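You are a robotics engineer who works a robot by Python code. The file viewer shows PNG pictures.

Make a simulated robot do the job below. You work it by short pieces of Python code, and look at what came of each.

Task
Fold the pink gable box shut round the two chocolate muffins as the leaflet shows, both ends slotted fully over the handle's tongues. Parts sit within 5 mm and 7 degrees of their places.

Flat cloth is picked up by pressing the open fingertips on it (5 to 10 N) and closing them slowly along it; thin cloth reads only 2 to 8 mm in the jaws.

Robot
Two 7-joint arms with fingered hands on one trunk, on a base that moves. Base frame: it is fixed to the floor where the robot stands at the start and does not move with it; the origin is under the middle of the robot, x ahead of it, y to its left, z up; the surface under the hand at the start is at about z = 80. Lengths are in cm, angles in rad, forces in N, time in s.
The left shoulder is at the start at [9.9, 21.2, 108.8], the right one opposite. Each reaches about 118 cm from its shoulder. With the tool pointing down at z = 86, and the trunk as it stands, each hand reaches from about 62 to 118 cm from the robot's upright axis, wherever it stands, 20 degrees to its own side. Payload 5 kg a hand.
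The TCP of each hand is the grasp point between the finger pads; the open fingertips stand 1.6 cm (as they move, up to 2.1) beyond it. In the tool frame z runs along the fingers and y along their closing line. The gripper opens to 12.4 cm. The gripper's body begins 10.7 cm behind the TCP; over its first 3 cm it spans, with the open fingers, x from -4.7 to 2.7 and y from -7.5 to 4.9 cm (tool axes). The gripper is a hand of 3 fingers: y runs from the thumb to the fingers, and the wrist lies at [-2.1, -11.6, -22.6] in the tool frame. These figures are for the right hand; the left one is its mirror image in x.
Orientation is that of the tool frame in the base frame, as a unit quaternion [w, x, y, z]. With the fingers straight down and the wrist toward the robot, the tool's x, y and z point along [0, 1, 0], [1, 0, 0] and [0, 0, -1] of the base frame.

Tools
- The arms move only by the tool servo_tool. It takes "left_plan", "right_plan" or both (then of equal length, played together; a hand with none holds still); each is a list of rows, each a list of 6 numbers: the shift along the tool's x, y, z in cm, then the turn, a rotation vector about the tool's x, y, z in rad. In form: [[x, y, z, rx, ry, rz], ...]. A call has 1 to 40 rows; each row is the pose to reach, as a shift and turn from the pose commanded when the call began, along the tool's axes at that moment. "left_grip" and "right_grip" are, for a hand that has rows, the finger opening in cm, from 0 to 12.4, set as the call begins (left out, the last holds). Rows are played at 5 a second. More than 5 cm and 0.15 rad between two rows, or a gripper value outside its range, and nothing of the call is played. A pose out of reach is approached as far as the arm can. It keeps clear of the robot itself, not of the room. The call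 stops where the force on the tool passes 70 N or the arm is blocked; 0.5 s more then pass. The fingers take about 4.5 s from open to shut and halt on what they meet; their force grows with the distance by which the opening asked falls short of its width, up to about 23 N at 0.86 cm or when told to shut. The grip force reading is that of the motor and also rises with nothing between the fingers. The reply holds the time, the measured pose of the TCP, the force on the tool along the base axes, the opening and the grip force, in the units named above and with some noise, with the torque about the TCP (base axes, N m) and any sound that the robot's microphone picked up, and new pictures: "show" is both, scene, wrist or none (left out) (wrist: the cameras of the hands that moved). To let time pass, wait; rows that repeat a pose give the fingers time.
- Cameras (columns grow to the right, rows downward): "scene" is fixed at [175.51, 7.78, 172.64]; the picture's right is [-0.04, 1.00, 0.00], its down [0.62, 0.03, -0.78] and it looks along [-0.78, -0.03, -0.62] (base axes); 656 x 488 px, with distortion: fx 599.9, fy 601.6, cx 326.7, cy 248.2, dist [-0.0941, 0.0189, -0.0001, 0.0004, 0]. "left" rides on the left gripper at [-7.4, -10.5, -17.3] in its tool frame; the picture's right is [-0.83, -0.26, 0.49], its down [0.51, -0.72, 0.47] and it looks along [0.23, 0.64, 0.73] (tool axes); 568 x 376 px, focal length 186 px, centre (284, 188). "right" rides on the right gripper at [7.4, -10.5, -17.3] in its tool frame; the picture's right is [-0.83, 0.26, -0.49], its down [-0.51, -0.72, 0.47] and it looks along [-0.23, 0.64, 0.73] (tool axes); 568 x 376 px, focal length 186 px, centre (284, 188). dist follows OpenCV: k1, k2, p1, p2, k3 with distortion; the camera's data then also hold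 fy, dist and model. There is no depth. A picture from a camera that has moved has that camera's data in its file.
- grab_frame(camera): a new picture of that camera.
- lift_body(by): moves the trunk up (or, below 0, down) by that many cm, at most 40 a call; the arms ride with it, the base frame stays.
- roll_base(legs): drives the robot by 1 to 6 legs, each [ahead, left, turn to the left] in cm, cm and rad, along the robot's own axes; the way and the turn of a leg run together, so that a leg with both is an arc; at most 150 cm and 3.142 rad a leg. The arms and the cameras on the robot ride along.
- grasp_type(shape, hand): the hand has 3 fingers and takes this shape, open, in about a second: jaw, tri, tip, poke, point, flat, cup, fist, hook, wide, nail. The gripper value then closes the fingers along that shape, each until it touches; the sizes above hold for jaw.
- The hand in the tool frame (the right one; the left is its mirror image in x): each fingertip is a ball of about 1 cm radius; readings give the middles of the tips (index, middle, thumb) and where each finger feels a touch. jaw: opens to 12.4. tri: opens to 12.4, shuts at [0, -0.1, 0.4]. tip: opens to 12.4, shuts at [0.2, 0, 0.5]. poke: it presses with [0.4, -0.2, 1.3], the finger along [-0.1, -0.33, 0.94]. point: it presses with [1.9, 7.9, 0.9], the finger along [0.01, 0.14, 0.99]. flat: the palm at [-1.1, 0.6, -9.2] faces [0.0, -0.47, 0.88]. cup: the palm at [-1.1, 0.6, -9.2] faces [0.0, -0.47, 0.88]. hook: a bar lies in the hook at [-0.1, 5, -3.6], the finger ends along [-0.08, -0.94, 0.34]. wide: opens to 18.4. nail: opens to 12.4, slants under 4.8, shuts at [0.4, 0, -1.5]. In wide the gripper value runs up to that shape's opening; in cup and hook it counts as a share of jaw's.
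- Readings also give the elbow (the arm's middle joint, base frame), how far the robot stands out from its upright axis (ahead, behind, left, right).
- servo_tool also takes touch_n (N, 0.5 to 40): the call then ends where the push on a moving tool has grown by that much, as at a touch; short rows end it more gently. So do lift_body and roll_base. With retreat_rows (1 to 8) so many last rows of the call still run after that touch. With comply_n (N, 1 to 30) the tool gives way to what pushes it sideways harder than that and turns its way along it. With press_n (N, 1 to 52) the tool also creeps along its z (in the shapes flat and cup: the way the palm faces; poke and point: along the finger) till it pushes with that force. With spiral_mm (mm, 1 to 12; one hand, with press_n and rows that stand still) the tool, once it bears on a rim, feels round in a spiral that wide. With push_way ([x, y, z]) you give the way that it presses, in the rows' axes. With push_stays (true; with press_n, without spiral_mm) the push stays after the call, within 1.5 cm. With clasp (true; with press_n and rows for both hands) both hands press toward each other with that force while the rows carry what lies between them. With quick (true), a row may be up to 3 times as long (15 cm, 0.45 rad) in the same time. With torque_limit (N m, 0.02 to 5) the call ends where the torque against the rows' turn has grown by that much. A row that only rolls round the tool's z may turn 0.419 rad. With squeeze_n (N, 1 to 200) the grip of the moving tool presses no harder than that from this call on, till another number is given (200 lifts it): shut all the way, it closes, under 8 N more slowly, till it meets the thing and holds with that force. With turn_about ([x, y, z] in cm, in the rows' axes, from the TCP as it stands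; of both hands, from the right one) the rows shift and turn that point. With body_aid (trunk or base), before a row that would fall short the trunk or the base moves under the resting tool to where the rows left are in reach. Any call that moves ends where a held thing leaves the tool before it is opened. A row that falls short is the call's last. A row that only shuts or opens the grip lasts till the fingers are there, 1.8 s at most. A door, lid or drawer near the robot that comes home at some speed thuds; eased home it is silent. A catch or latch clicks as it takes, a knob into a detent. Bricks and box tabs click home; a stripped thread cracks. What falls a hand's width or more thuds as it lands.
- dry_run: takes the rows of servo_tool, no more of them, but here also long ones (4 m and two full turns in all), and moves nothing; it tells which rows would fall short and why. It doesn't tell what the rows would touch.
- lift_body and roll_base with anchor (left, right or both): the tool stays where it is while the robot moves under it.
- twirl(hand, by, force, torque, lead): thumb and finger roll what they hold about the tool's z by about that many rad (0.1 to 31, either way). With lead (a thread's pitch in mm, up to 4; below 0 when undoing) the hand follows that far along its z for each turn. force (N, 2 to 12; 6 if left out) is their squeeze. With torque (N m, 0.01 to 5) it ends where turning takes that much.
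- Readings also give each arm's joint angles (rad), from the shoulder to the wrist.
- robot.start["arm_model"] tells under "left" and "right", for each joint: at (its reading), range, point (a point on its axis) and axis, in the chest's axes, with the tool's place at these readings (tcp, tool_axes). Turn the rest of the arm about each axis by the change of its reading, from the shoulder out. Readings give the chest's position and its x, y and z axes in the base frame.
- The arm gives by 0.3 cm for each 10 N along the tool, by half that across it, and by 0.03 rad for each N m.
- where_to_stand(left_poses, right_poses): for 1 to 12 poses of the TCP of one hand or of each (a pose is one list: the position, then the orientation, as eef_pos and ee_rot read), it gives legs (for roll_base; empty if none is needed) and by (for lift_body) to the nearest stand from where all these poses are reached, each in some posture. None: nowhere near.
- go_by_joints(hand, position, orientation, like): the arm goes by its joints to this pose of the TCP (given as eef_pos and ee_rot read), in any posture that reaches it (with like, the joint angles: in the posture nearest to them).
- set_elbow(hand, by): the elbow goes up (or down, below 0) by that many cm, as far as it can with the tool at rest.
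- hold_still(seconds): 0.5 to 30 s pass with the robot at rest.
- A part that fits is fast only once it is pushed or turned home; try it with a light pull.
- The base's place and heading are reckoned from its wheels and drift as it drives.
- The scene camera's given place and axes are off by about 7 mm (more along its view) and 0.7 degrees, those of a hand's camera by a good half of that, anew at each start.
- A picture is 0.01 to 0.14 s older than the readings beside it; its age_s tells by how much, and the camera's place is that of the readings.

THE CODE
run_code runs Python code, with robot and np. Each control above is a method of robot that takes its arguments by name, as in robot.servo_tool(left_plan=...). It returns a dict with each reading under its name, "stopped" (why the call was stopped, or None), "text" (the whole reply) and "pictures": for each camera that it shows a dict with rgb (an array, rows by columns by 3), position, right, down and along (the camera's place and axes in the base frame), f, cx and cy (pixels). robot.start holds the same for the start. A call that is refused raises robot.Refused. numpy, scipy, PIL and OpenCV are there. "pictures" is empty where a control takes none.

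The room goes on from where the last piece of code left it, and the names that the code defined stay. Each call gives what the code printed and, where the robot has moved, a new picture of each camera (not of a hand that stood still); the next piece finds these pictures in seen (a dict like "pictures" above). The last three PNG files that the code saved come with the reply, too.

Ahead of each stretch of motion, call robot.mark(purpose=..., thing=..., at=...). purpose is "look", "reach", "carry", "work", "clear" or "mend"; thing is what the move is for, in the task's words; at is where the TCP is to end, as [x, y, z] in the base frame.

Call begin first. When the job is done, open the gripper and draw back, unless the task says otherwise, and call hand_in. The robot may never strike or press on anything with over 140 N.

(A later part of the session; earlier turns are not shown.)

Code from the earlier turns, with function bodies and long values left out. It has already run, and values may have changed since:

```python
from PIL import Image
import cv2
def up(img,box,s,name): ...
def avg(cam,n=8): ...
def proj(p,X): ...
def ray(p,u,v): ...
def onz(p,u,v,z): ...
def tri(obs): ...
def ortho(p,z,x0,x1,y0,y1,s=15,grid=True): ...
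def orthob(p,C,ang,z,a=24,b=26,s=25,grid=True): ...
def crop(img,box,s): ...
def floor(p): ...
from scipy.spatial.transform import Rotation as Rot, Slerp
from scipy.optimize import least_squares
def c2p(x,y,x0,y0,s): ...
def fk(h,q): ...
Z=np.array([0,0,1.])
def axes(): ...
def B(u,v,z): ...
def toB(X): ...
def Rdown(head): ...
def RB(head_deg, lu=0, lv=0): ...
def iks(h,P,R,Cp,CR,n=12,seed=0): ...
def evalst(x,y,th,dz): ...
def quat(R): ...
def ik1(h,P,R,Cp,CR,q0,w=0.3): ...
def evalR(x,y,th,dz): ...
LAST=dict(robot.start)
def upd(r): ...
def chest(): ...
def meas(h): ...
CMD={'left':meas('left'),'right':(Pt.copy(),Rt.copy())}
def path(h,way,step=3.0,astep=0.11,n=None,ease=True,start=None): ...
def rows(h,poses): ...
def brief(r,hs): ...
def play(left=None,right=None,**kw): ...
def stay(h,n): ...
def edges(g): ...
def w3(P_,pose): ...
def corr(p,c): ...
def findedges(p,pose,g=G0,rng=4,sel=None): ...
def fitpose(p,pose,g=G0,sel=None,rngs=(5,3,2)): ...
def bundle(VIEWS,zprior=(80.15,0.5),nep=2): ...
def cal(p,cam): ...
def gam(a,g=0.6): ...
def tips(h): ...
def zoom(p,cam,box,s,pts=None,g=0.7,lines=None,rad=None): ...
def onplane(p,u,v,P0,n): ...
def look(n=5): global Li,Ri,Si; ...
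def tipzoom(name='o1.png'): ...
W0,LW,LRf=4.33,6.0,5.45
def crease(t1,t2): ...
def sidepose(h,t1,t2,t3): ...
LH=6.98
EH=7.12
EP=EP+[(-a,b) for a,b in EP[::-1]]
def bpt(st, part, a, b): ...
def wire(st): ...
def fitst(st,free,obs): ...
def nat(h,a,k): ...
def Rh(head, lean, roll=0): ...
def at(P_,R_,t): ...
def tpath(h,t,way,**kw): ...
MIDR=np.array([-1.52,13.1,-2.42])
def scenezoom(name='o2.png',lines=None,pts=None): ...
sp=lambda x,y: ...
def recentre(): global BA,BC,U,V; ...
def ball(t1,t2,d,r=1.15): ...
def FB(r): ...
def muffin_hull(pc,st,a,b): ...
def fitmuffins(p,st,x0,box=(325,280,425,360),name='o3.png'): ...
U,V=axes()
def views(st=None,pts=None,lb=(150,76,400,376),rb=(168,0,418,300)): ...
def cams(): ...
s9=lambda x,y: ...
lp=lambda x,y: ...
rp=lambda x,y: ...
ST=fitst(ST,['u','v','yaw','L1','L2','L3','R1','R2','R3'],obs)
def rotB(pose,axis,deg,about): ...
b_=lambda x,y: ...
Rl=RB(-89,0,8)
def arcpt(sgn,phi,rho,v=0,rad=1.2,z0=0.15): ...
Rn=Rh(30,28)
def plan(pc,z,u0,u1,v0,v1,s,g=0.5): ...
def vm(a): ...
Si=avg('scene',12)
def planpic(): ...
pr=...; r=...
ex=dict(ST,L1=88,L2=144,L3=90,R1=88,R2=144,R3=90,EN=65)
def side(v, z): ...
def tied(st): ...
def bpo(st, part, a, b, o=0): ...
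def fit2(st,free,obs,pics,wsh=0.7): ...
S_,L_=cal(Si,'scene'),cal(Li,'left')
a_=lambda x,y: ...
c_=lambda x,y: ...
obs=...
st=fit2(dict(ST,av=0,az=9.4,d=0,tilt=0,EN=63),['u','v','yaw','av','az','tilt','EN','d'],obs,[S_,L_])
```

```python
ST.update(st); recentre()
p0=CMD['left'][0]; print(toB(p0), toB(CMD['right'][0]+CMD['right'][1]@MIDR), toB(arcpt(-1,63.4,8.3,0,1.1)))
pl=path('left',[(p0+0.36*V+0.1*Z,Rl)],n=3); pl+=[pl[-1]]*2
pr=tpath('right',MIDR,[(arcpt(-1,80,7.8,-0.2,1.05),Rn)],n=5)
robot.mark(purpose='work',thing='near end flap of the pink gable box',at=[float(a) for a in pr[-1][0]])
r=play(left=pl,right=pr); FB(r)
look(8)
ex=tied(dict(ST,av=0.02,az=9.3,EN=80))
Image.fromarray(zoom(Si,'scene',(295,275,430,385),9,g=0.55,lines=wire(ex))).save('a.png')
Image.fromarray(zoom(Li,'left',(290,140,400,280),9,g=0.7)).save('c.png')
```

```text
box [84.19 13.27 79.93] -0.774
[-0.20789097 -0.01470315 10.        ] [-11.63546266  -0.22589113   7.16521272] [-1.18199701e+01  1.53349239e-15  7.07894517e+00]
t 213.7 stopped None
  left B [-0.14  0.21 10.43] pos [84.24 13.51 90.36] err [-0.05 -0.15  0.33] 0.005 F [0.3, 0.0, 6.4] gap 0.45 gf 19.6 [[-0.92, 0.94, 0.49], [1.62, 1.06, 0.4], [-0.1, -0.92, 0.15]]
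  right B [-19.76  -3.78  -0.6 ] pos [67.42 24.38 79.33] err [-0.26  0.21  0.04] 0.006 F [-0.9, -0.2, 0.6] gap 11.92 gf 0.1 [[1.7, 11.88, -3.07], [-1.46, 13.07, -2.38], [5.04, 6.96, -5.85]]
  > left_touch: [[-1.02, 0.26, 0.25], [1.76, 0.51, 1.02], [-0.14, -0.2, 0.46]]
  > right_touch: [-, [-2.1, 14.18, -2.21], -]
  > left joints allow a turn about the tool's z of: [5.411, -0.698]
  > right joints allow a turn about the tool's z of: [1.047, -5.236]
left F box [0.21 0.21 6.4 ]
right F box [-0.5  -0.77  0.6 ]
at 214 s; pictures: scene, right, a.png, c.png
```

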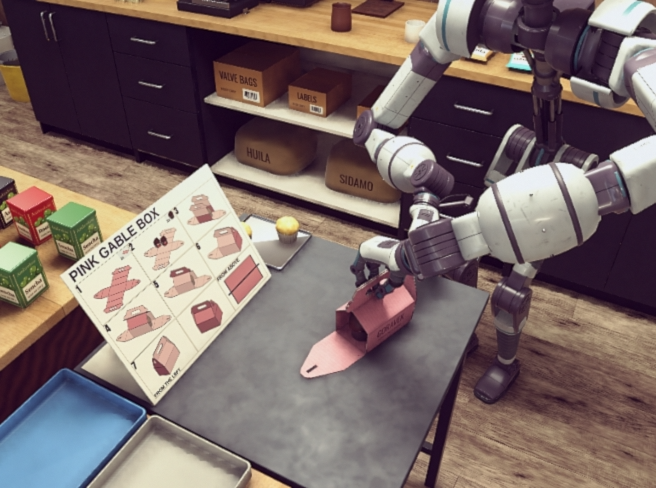

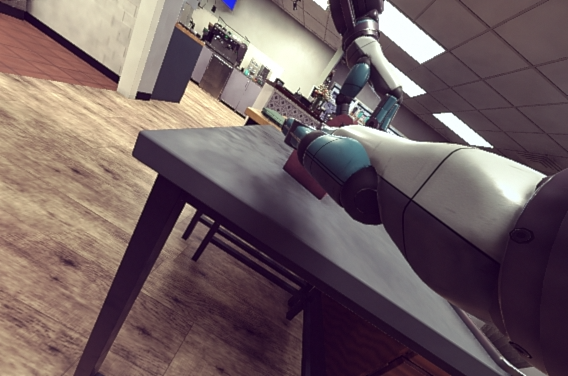

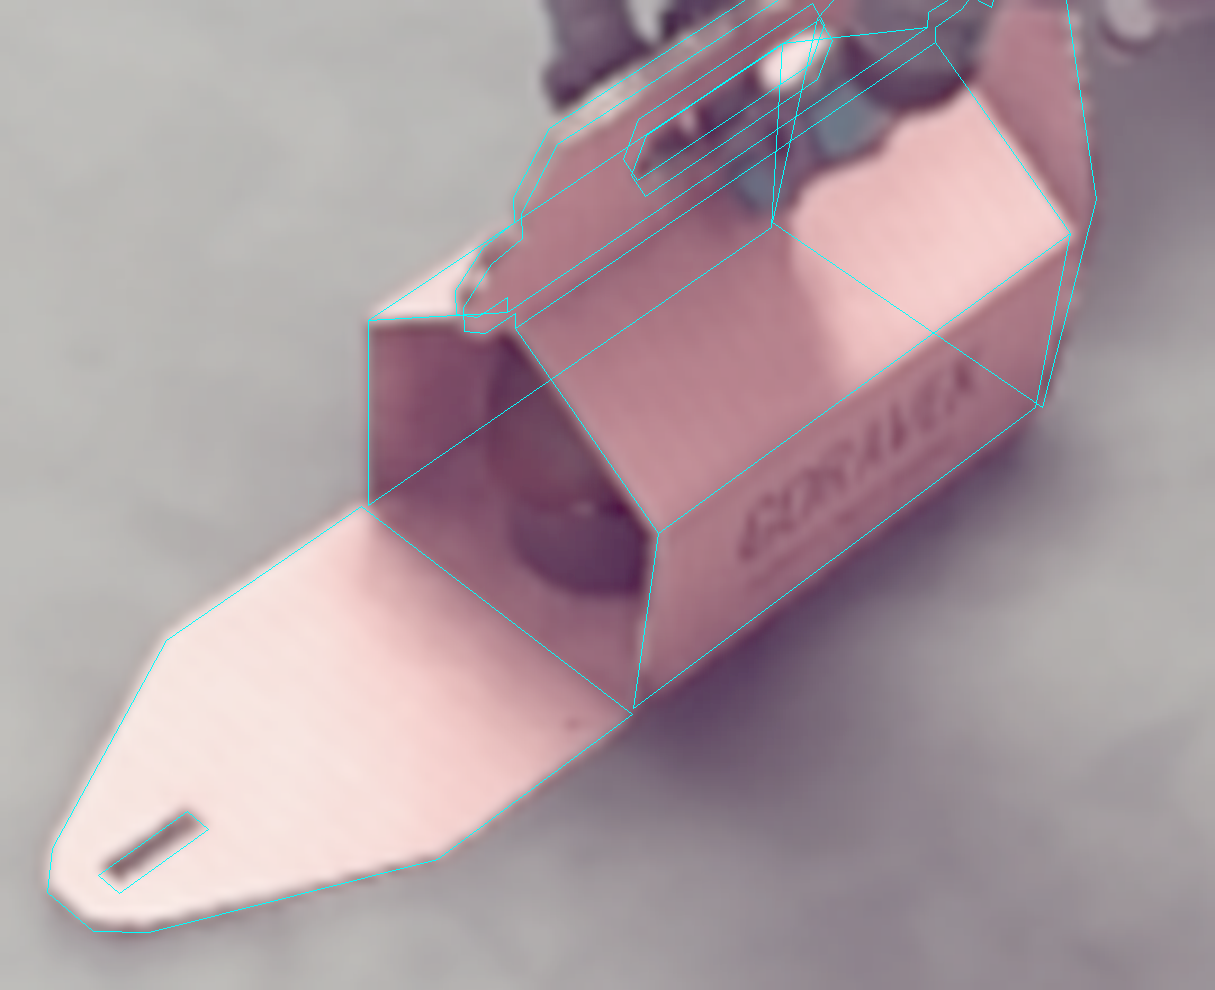

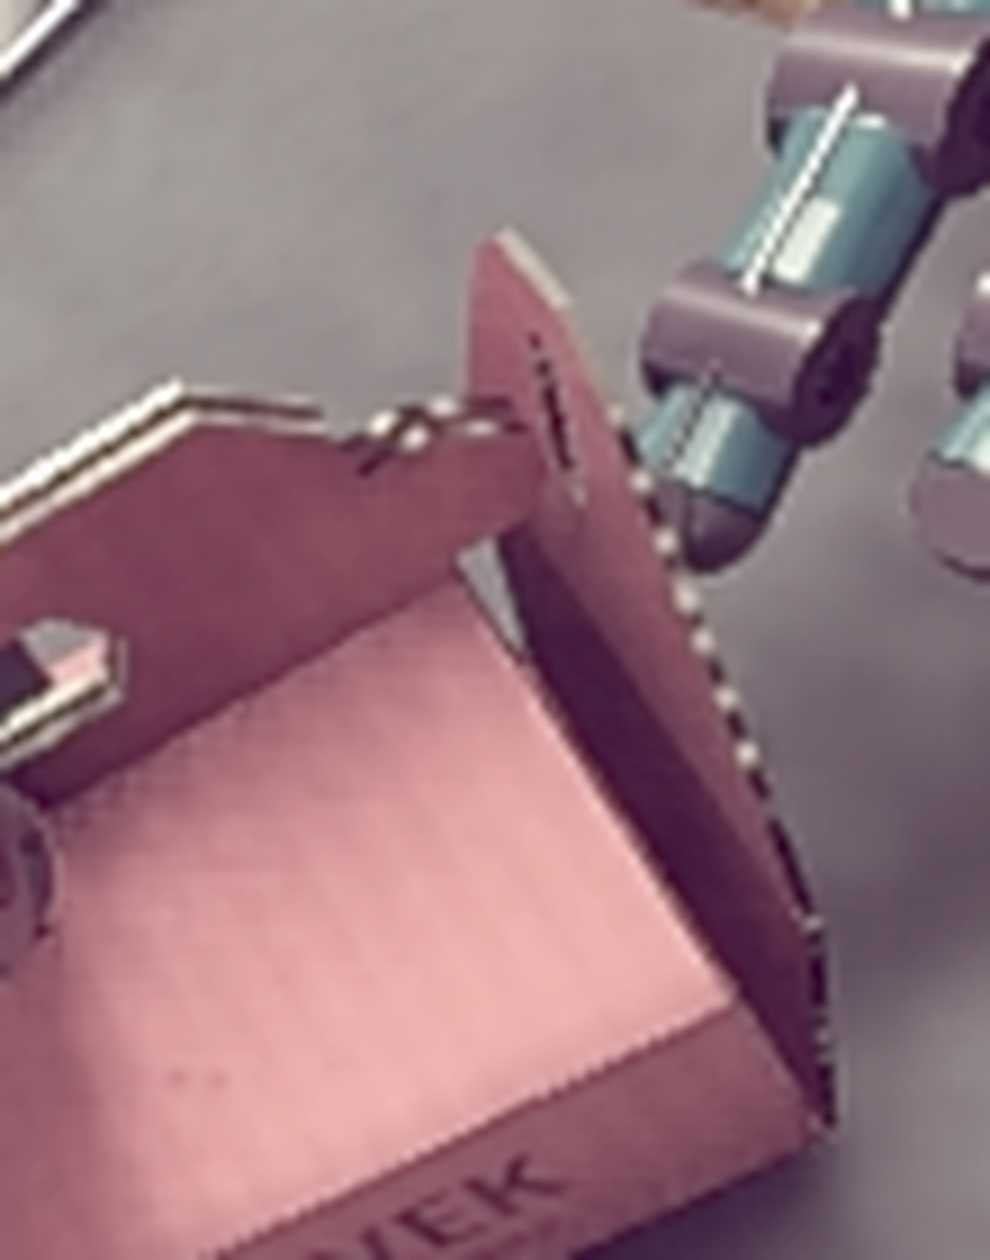

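```python
pr=tpath('right',MIDR,[(B(-7.9,-0.2,7.9),Rn)],n=10,ease=False)
robot.mark(purpose='work',thing='near end flap over the tongues',at=[float(a) for a in pr[-1][0]])
r=play(right=pr,touch_n=3); FB(r)
print([np.round(toB(t),2) for t in tips('right')])
look(8)
ex=tied(dict(ST,av=0.02,az=9.3,EN=90))
Image.fromarray(zoom(Si,'scene',(295,255,440,385),8,g=0.55,lines=wire(ex))).save('a.png')
Image.fromarray(zoom(Li,'left',(290,140,400,280),9,g=0.7)).save('c.png')
```

```text
t 216.4 stopped stopped in row 10 (right hand): the force on the tool changed by as much as was asked; the commanded pose now lies on the row's line, as far along as the tool got
  right B [-18.24  -3.81  -0.53] pos [68.49 23.29 79.4 ] err [-0.34  0.24 -0.14] 0.006 F [-1.1, 1.8, -0.5] gap 11.92 gf 0.0 [[1.7, 11.88, -3.07], [-1.47, 13.03, -2.47], [5.04, 6.96, -5.85]]
  > left_touch: [[-1.05, 0.31, 0.33], [1.77, 0.28, 0.67], [-0.12, -0.21, 0.26]]
  > right_touch: [-, [-2.07, 14.31, -2.31], -]
  > right joints allow a turn about the tool's z of: [1.047, -5.236]
  > stopped in row 10 (right hand): the force on the tool changed by as much as was asked; the commanded pose now lies on the row's line, as far along as the tool got
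left F box [-0.56  0.71  4.6 ]
right F box [-2.04  0.52 -0.5 ]
[array([-11.1 ,   1.96,   7.79]), array([-8.46, -0.21,  7.81]), array([-17.66,   2.23,   7.91])]
at 216 s; pictures: scene, right, a.png, c.png
```

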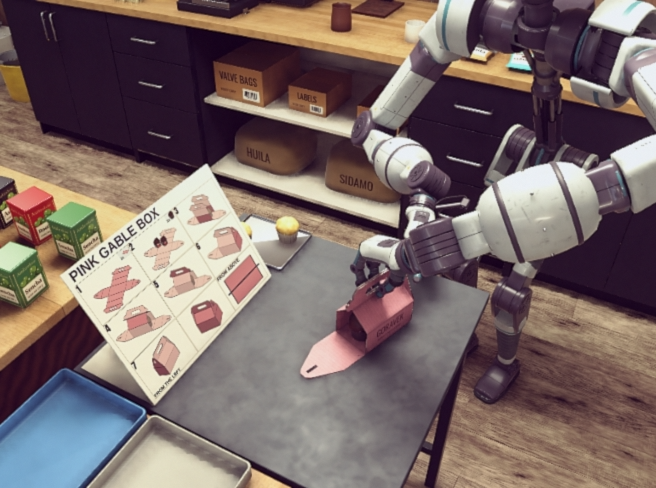

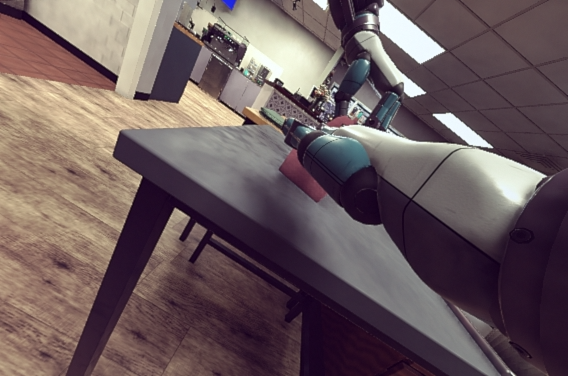

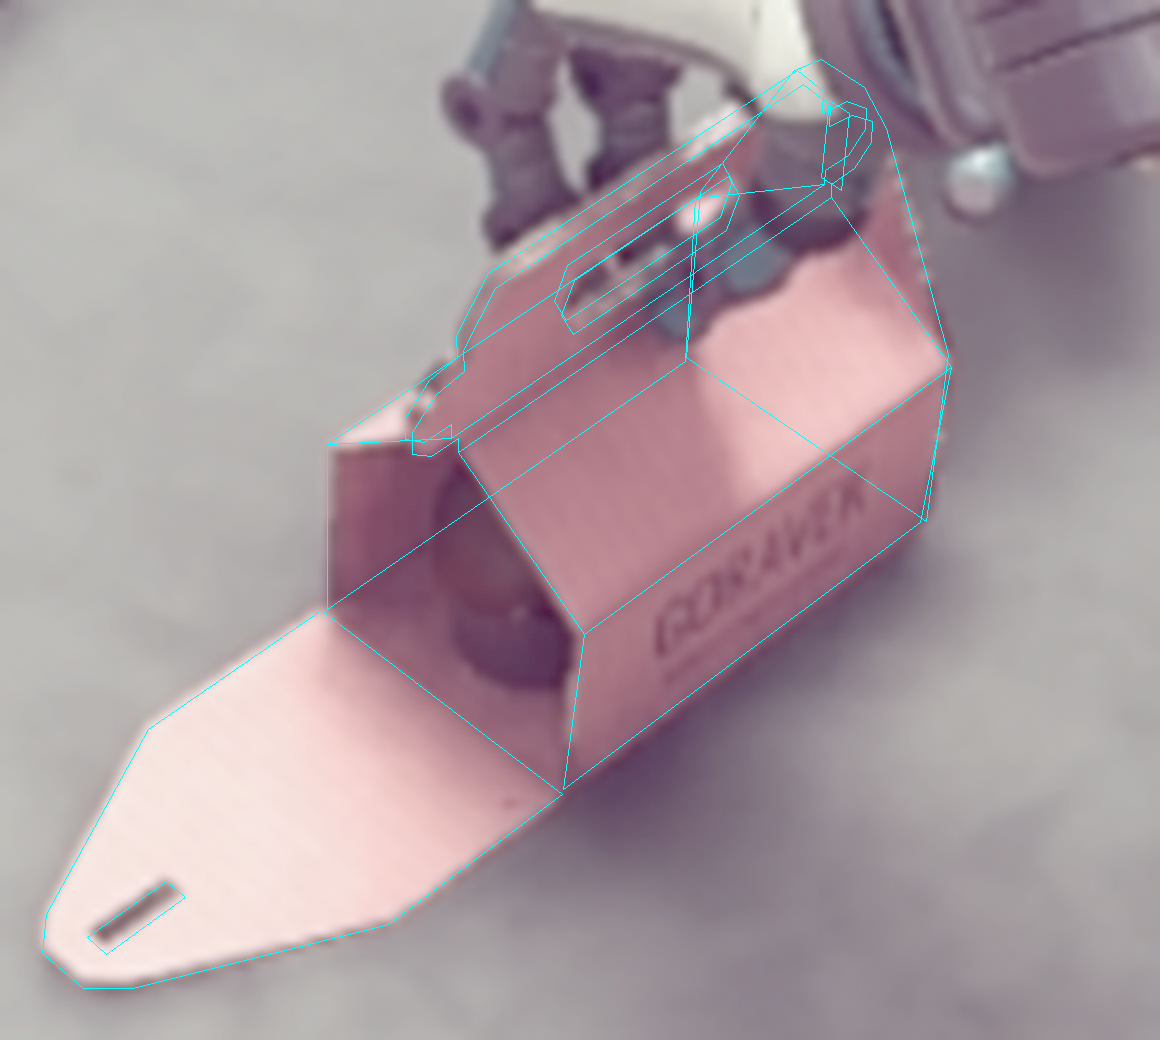

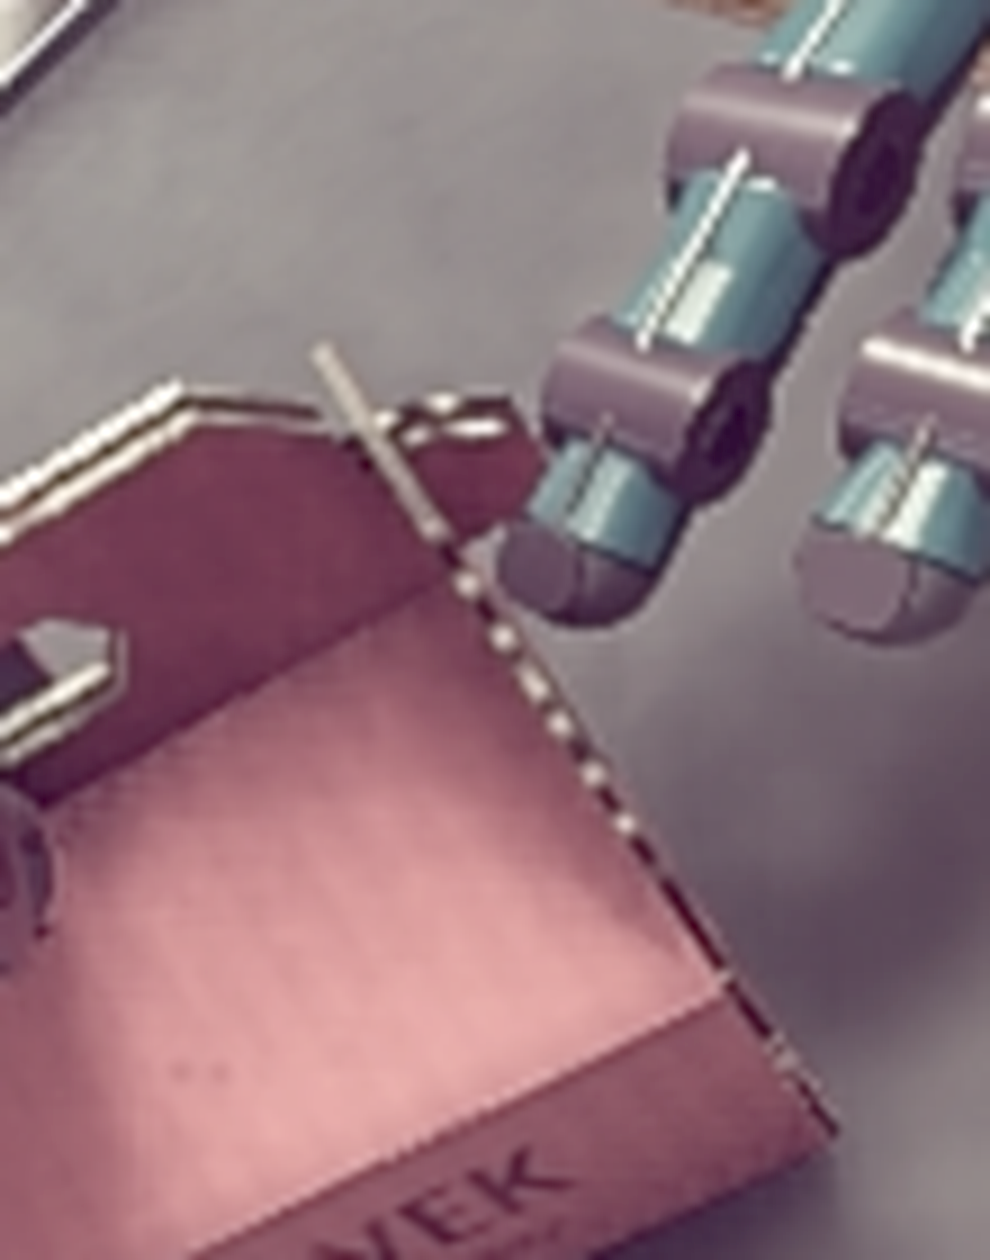

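```python
p0=CMD['left'][0]
pl=path('left',[(p0+0.65*Z,Rl)],n=4)
robot.mark(purpose='work',thing="handle's tongues in the near slot",at=[float(a) for a in pl[-1][0]])
r=play(left=pl); FB(r)
look(8)
ex=tied(dict(ST,av=0.02,az=9.6,EN=90))
Image.fromarray(zoom(Si,'scene',(295,255,440,385),8,g=0.55,lines=wire(ex))).save('a.png')
Image.fromarray(zoom(Li,'left',(290,140,400,280),9,g=0.7)).save('c.png')
```

```text
t 217.7 stopped None
  left B [ 0.02  0.22 11.  ] pos [84.36 13.41 90.93] err [ 0.07 -0.25  0.25] 0.007 F [0.5, -0.1, -3.0] gap 0.39 gf 20.0 [[-0.79, 1.0, 0.42], [1.45, 0.95, 0.48], [-0.1, -0.92, 0.15]]
  > left_touch: [[-0.77, 0.27, 0.32], [1.36, 0.17, 0.44], [-0.02, -0.19, 0.3]]
  > right_touch: [-, [-2.15, 14.31, -2.41], -]
  > left joints allow a turn about the tool's z of: [5.411, -0.698]
left F box [ 0.43  0.28 -3.  ]
right F box [-0.34  0.78 -0.6 ]
at 218 s; pictures: scene, left, a.png, c.png
```

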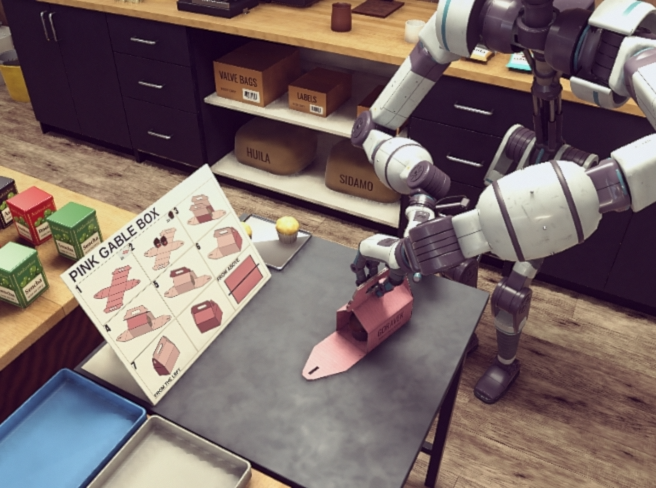

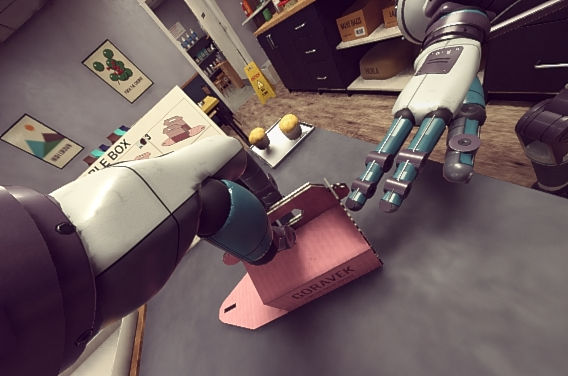

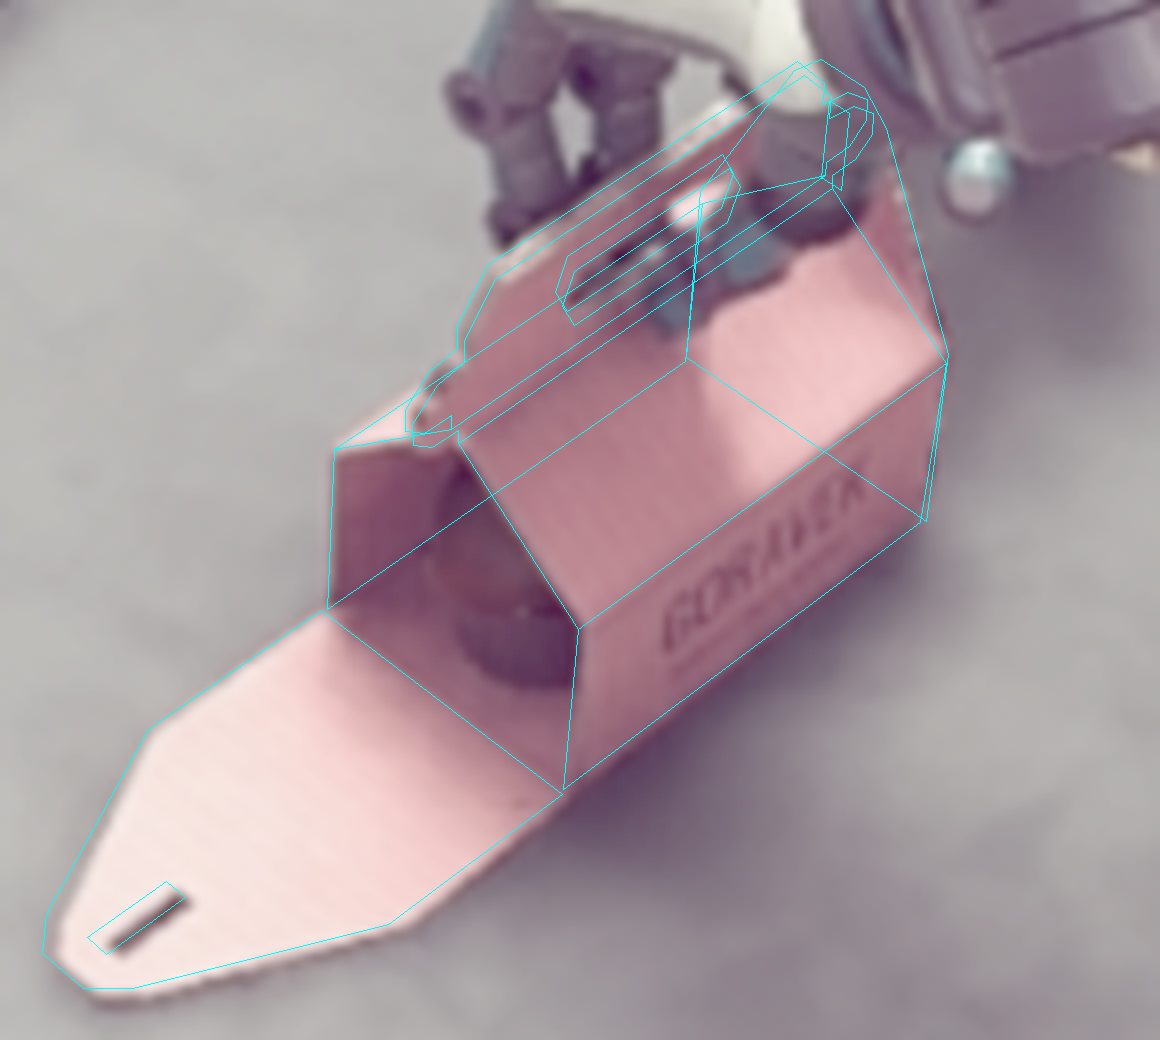

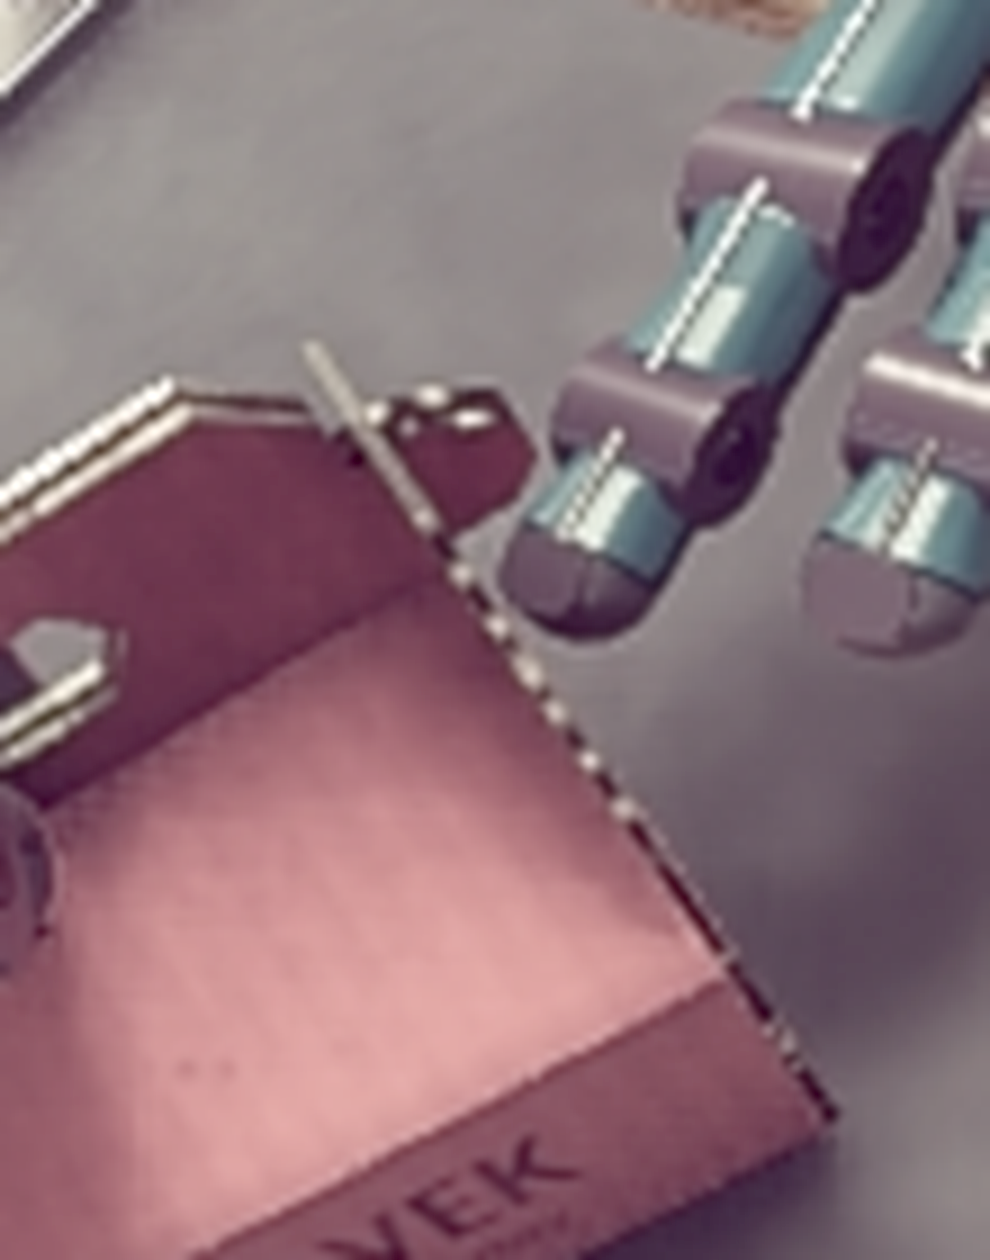

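```python
IDXR=np.array([1.7,11.88,-3.07])
def seg(a,b,r,n=12): return [(np.array(a)+(np.array(b)-np.array(a))*t,r) for t in np.linspace(0,1,n)]
HM={'idx':seg(IDXR,[1.2,5.2,-9.8],1.25,30),'mid':seg(MIDR,[-1.6,5.7,-9.8],1.25,20),'th':seg([5.04,6.96,-5.85],[3.5,2,-8.5],1.4,8)+seg([3.5,2,-8.5],[1.5,-3.5,-11],2.3,6),'palm':seg([-0.4,4,-10.8],[-1.5,-5,-17],3.3,6),'wr':[(np.array([-2.1,-11.6,-22.6]),6.0)],'cam':[(np.array([7.4,-10.5,-17.3]),3.0)]}
LF=np.array([(70.3,-10,80),(107.8,-27.8,80),(64,-23,107),(101.5,-41,106.5)])
LFP=np.array([LF[0]+(LF[1]-LF[0])*a+(LF[2]-LF[0])*b for a in np.linspace(0,1,42) for b in np.linspace(0,1,31)])
poly=np.array(EP,np.float32)
def flapcontact(p,R,u0=0,v0=0,z0=0):
    best=(-99,None,None)
    for k in('idx','mid','th'):
        for i,(c,r_) in enumerate(HM[k]):
            q=toB(p+R@c)-[u0+EH,v0,z0+0.15]
            for ph in np.arange(100,-30,-1.0):
                t=np.radians(ph); b=q[0]*np.cos(t)+q[2]*np.sin(t); n=q[0]*np.sin(t)-q[2]*np.cos(t)
                d=max(0,-cv2.pointPolygonTest(poly*100,(float(q[1]*100),float(b*100)),True)/100)
                if np.hypot(d,n)<r_+0.1:
                    if ph>best[0]: best=(ph,(k,i),(round(b,1),round(q[1],1),round(d,1)))
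                    break
    return best
def clear(p,R): return {k:round(min(np.linalg.norm(LFP-(p+R@c),axis=1).min()-r_ for c,r_ in HM[k]),1) for k in('palm','wr','cam')}
def Rf(head,lean,lu=0): return Rot.from_rotvec(V*np.radians(lu)).as_matrix()@Rh(head,lean)
du,dv=-2.4,-0.3
sh=du*U+dv*V
trans=[(B(-13.2,-1.0,8.0),Rf(33,26)),(B(-11,-8,8.0),Rf(45,14)),(B(2,-10,6.5),Rf(70,-12)),(B(17.3,-6.0,2.2)+sh,Rf(88,-16)),(B(17.5,-0.6,1.9)+sh,Rf(90,-4))]
arc=[(arcpt(1,ph,rho,v,1.3)+sh,Rf(*o)) for ph,rho,v,o in[(25,10.3,-0.4,(91,-4,0)),(40,9.6,-0.5,(93,-4,2)),(55,8.6,-0.7,(96,-4,5)),(70,7.8,-0.9,(99,-4,7)),(80,7.4,-1,(100,-4,8)),(90,7.2,-1,(100,-4,8))]]
Cp,CR=chest(); q=np.array(LAST['right_joint angles'])
for i,(P,R) in enumerate(trans+arc):
    p,_=at(P,R,IDXR); e,m,q,el=ik1('right',p,R,Cp,CR,q); w=p+R@HM['wr'][0][0]
    fa=min(np.linalg.norm(LFP-(w+(el-w)*t),axis=1).min() for t in np.linspace(0,1,20))
    print(np.round(toB(P),1),'mid',np.round(toB(p+R@MIDR),1),'th',np.round(toB(p+R@HM['th'][0][0]),1),'w',np.round(toB(w)),'el',np.round(toB(el)),round(e,2),round(m,2),clear(p,R),'fa',round(fa,1))
    if i in(3,4): print('     lifted',flapcontact(p,R,du,dv,6.0))
    if i>=4: print('     down',flapcontact(p,R,du,dv,0))
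print(robot.dry_run(right_plan=rows('right',[at(P,R,IDXR) for P,R in trans+arc]))['text'])
```

```text
[-13.2  -1.    8. ] mid [-10.3  -2.9   8. ] th [-19.7  -1.3   8.3] w [-36. -20.  15.] el [-60. -56.   6.] 0.0 0.21 {'palm': np.float64(31.2), 'wr': np.float64(39.2), 'cam': np.float64(45.7)} fa 45.2
[-11.  -8.   8.] mid [-7.8 -9.3  7.7] th [-17.2  -9.5   9.5] w [-28. -30.  21.] el [-52. -67.  18.] 0.0 0.24 {'palm': np.float64(24.6), 'wr': np.float64(31.3), 'cam': np.float64(39.2)} fa 37.3
[  2.  -10.    6.5] mid [  5.4 -10.1   5.6] th [ -2.6 -12.8  10.2] w [ -1. -29.  30.] el [-32. -61.  32.] 0.0 0.82 {'palm': np.float64(12.3), 'wr': np.float64(10.1), 'cam': np.float64(19.6)} fa 16.1
[14.9 -6.3  2.2] mid [18.2 -5.4  1.2] th [ 11.4 -10.1   6.2] w [ 18. -24.  27.] el [-21. -43.  32.] 0.0 0.7 {'palm': np.float64(9.3), 'wr': np.float64(5.8), 'cam': np.float64(8.9)} fa 11.1
     lifted (-99, None, None)
[15.1 -0.9  1.9] mid [18.3  0.3  1.2] th [11.8 -5.6  5. ] w [ 19. -23.  23.] el [-22. -39.  28.] 0.0 0.67 {'palm': np.float64(9.2), 'wr': np.float64(4.1), 'cam': np.float64(7.9)} fa 10.1
     lifted (np.float64(-1.0), ('idx', 12), (np.float64(10.6), np.float64(-3.2), 0.7))
     down (np.float64(27.0), ('idx', 9), (np.float64(11.2), np.float64(-2.5), 0.4))
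[14.6 -0.7  3.3] mid [17.8  0.5  2.6] th [11.3 -5.5  6.4] w [ 19. -23.  24.] el [-22. -40.  29.] 0.0 0.68 {'palm': np.float64(10.2), 'wr': np.float64(5.0), 'cam': np.float64(8.6)} fa 10.8
     down (np.float64(35.0), ('idx', 10), (np.float64(11.5), np.float64(-2.5), 0.5))
[12.9 -0.8  5.3] mid [16.   0.5  4.5] th [ 9.9 -5.7  8.5] w [ 19. -23.  26.] el [-22. -41.  30.] 0.0 0.69 {'palm': np.float64(11.3), 'wr': np.float64(5.9), 'cam': np.float64(9.5)} fa 11.3
     down (np.float64(47.0), ('idx', 8), (np.float64(11.0), np.float64(-2.2), 0.0))
[10.7 -1.   6.4] mid [13.7  0.5  5.4] th [ 8.2 -6.   9.8] w [ 19. -23.  27.] el [-21. -41.  31.] 0.0 0.63 {'palm': np.float64(11.8), 'wr': np.float64(6.3), 'cam': np.float64(9.8)} fa 11.6
     down (np.float64(59.0), ('idx', 8), (np.float64(10.4), np.float64(-2.4), 0))
[ 8.6 -1.2  7. ] mid [11.5  0.5  5.9] th [ 6.4 -6.4 10.4] w [ 18. -22.  27.] el [-21. -42.  31.] 0.0 0.59 {'palm': np.float64(12.3), 'wr': np.float64(6.6), 'cam': np.float64(9.9)} fa 11.8
     down (np.float64(70.0), ('idx', 0), (np.float64(7.8), np.float64(-0.9), 0))
[ 7.3 -1.3  7.2] mid [10.1  0.4  6.1] th [ 5.3 -6.5 10.6] w [ 18. -22.  27.] el [-22. -42.  31.] 0.0 0.58 {'palm': np.float64(12.5), 'wr': np.float64(6.8), 'cam': np.float64(10.0)} fa 11.8
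     down (np.float64(80.0), ('idx', 0), (np.float64(7.4), np.float64(-1.0), 0))
[ 6.  -1.3  7.3] mid [8.9 0.4 6.2] th [ 4.  -6.5 10.8] w [ 16. -22.  27.] el [-22. -44.  31.] 0.0 0.6 {'palm': np.float64(12.9), 'wr': np.float64(7.2), 'cam': np.float64(10.5)} fa 11.8
     down (np.float64(90.0), ('idx', 0), (np.float64(7.2), np.float64(-1.0), 0))
every row is in reach
right fingertips at the last pose, as now bent (base frame): [[87.7, 8.1, 87.3], [91.0, 7.4, 86.2], [82.5, 5.8, 90.8]]
at 218 s; pictures: scene
```

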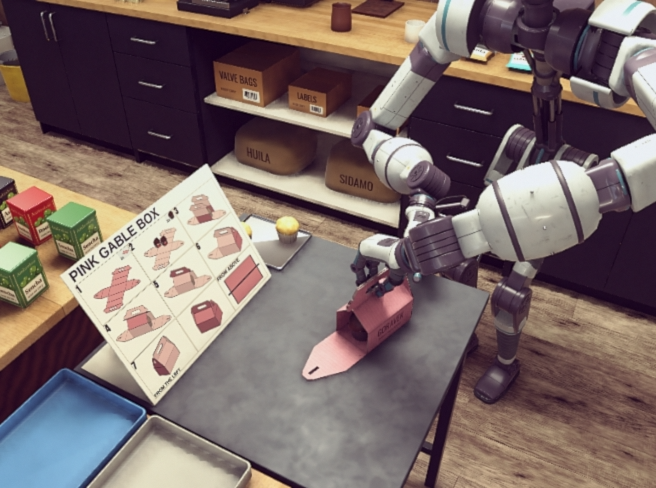

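```python
way=[(B(-13.0,-1.0,7.8),Rf(33,26)),(B(-11,-8.3,7.8),Rf(45,14)),(B(0,-10.5,6.8),Rf(66,-9,-3)),(B(7,-10,5.2),Rf(78,-15,-6))]
pr=tpath('right',IDXR,way,step=3.0,astep=0.1)
n=len(pr); k=[toB(p+R@IDXR)[1]<-7 for p,R in pr].index(True)+1; print(n,k)
p0=CMD['left'][0]
pl=stay('left',k)+path('left',[(p0+1.5*Z+0.1*sh,Rl),(p0+6.5*Z+sh,Rl)],n=n-k)
print(robot.dry_run(left_plan=rows('left',pl),right_plan=rows('right',pr))['text'].split('\n')[0])
robot.mark(purpose='reach',thing='far end flap of the pink gable box',at=[float(a) for a in pr[-1][0]])
r=play(left=pl,right=pr); FB(r)
print('elbow',toB(np.array(r['right_elbow'])),r['right_joint angles'])
ex=tied(dict(ST,u=du,v=dv+0.2,z=6.5,yaw=1,av=0.0,az=9.6,EN=90))
look(6); views(ex,lb=(150,60,450,360))
```

```text
14 5
every row is in reach
t 221.2 stopped None
  left B [-2.57 -0.19 17.44] pos [82.22 14.93 97.37] err [-0.14 -0.19  0.19] 0.005 F [-1.0, -0.5, -1.1] gap 0.36 gf 20.3 [[-0.78, 0.97, 0.41], [1.45, 0.95, 0.48], [-0.1, -0.92, 0.15]]
  right B [  6.32 -22.33   5.43] pos [73.1  -7.12 85.36] err [ 0.17 -0.13  0.21] 0.003 F [-0.2, 0.1, -0.6] gap 11.92 gf 0.0 [[1.7, 11.88, -3.07], [-1.45, 13.09, -2.37], [5.04, 6.96, -5.85]]
  > left_touch: [[-0.83, 0.28, 0.31], [1.42, 0.18, 0.51], [-0.03, -0.23, 0.29]]
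  > left joints allow a turn about the tool's z of: [5.411, -0.524]
  > right joints allow a turn about the tool's z of: [2.094, -2.443]
left F box [-0.37 -1.06 -1.1 ]
right F box [-0.21 -0.07 -0.6 ]
elbow [-29.17554298 -56.7489684   29.13      ] [1.524, 0.658, -1.176, 1.51, 1.339, -1.236, -0.627]
at 221 s; pictures: scene, right, left, o1.png, o2.png
```

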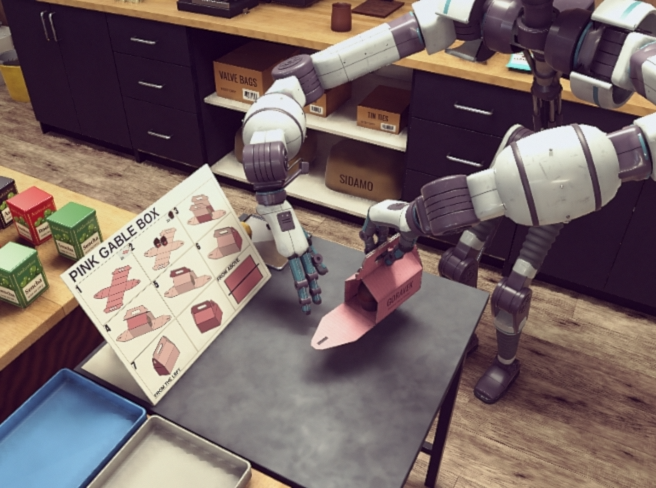

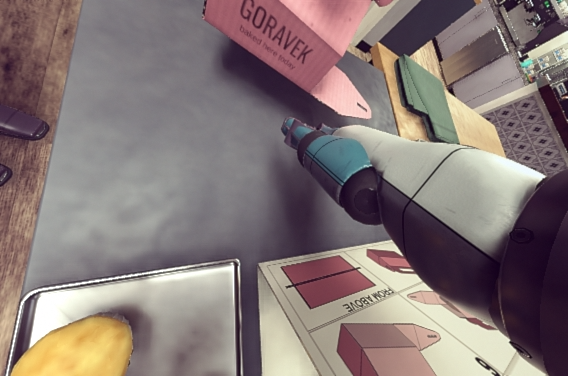

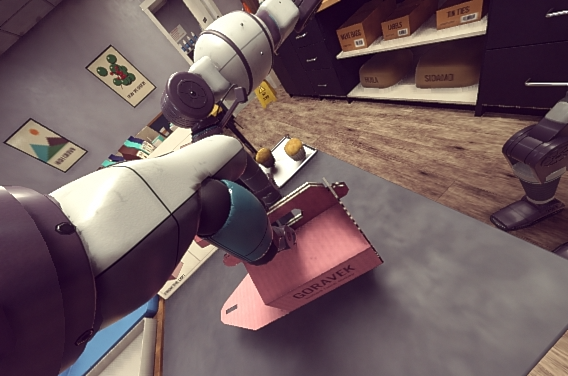

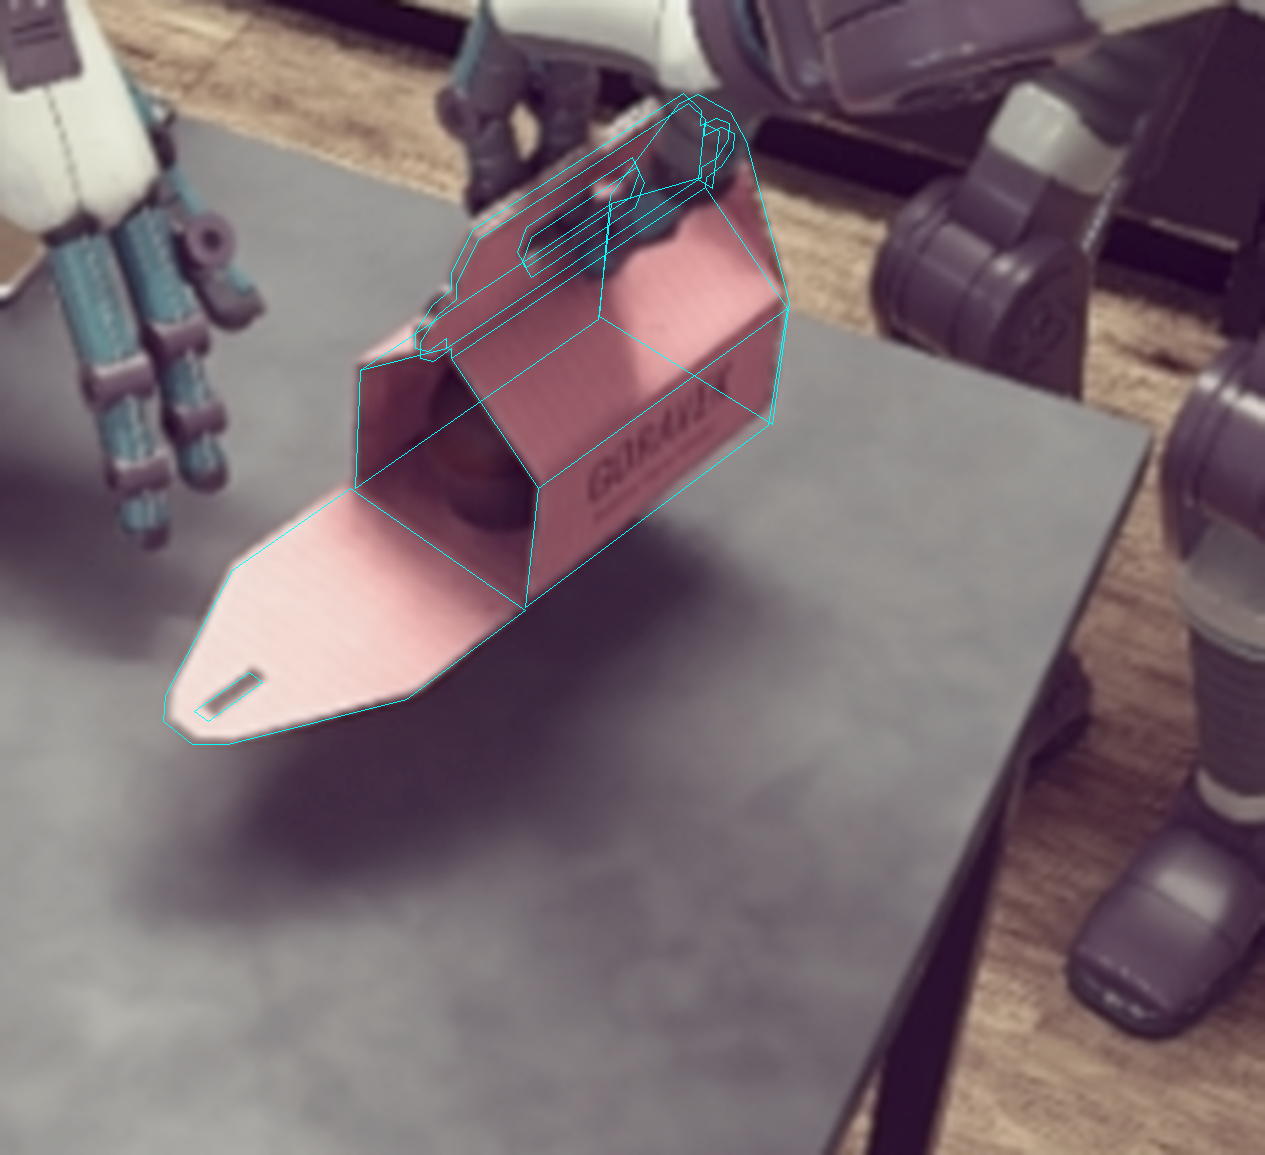

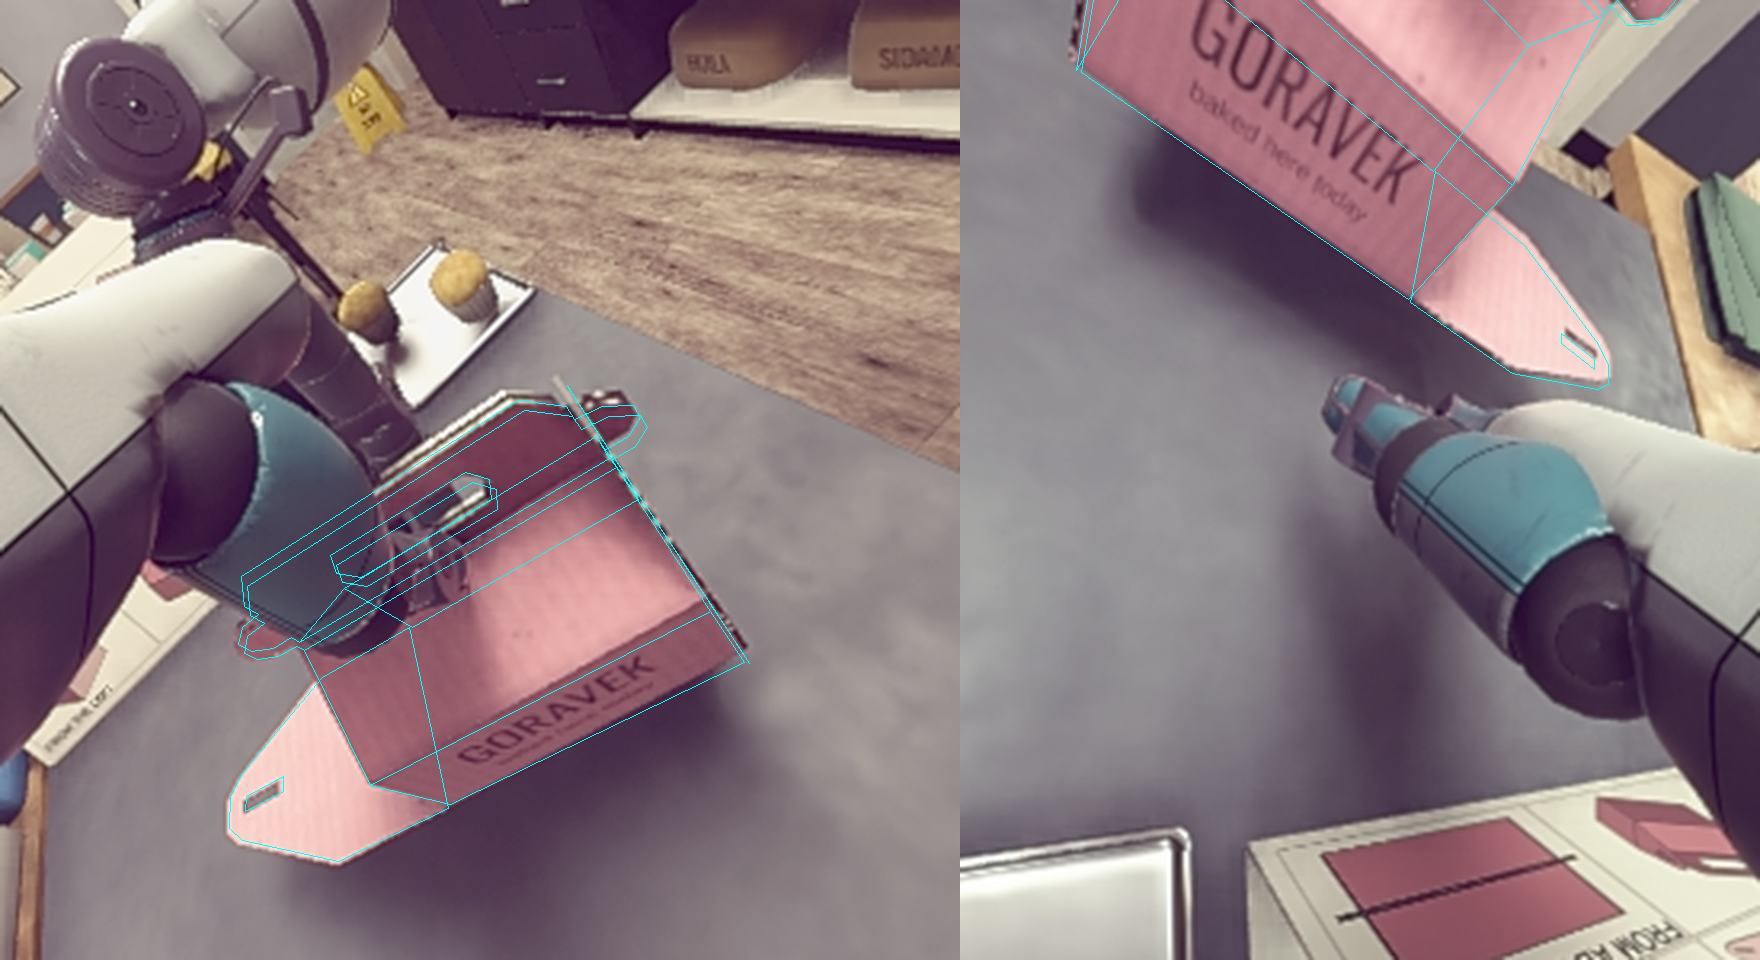

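```python
ims=[]
for k in ['R1','R2','R3','R4','R5','R6','R7','R8','R9','L1','L2','L9','Rc','Lc']:
    im=np.ascontiguousarray(globals()[k]['rgb'].copy()); cv2.putText(im,k,(5,25),0,0.9,(0,255,0),2); ims.append(im)
ims+= [np.zeros_like(ims[0])]*(15-len(ims))
Image.fromarray(np.vstack([np.hstack(ims[i:i+3]) for i in range(0,15,3)])).save('a.png')
Image.fromarray(zoom(Ri,'right',(240,230,520,376),5,g=1.0)).save('b.png')
```

```text
at 221 s; pictures: a.png, b.png
```

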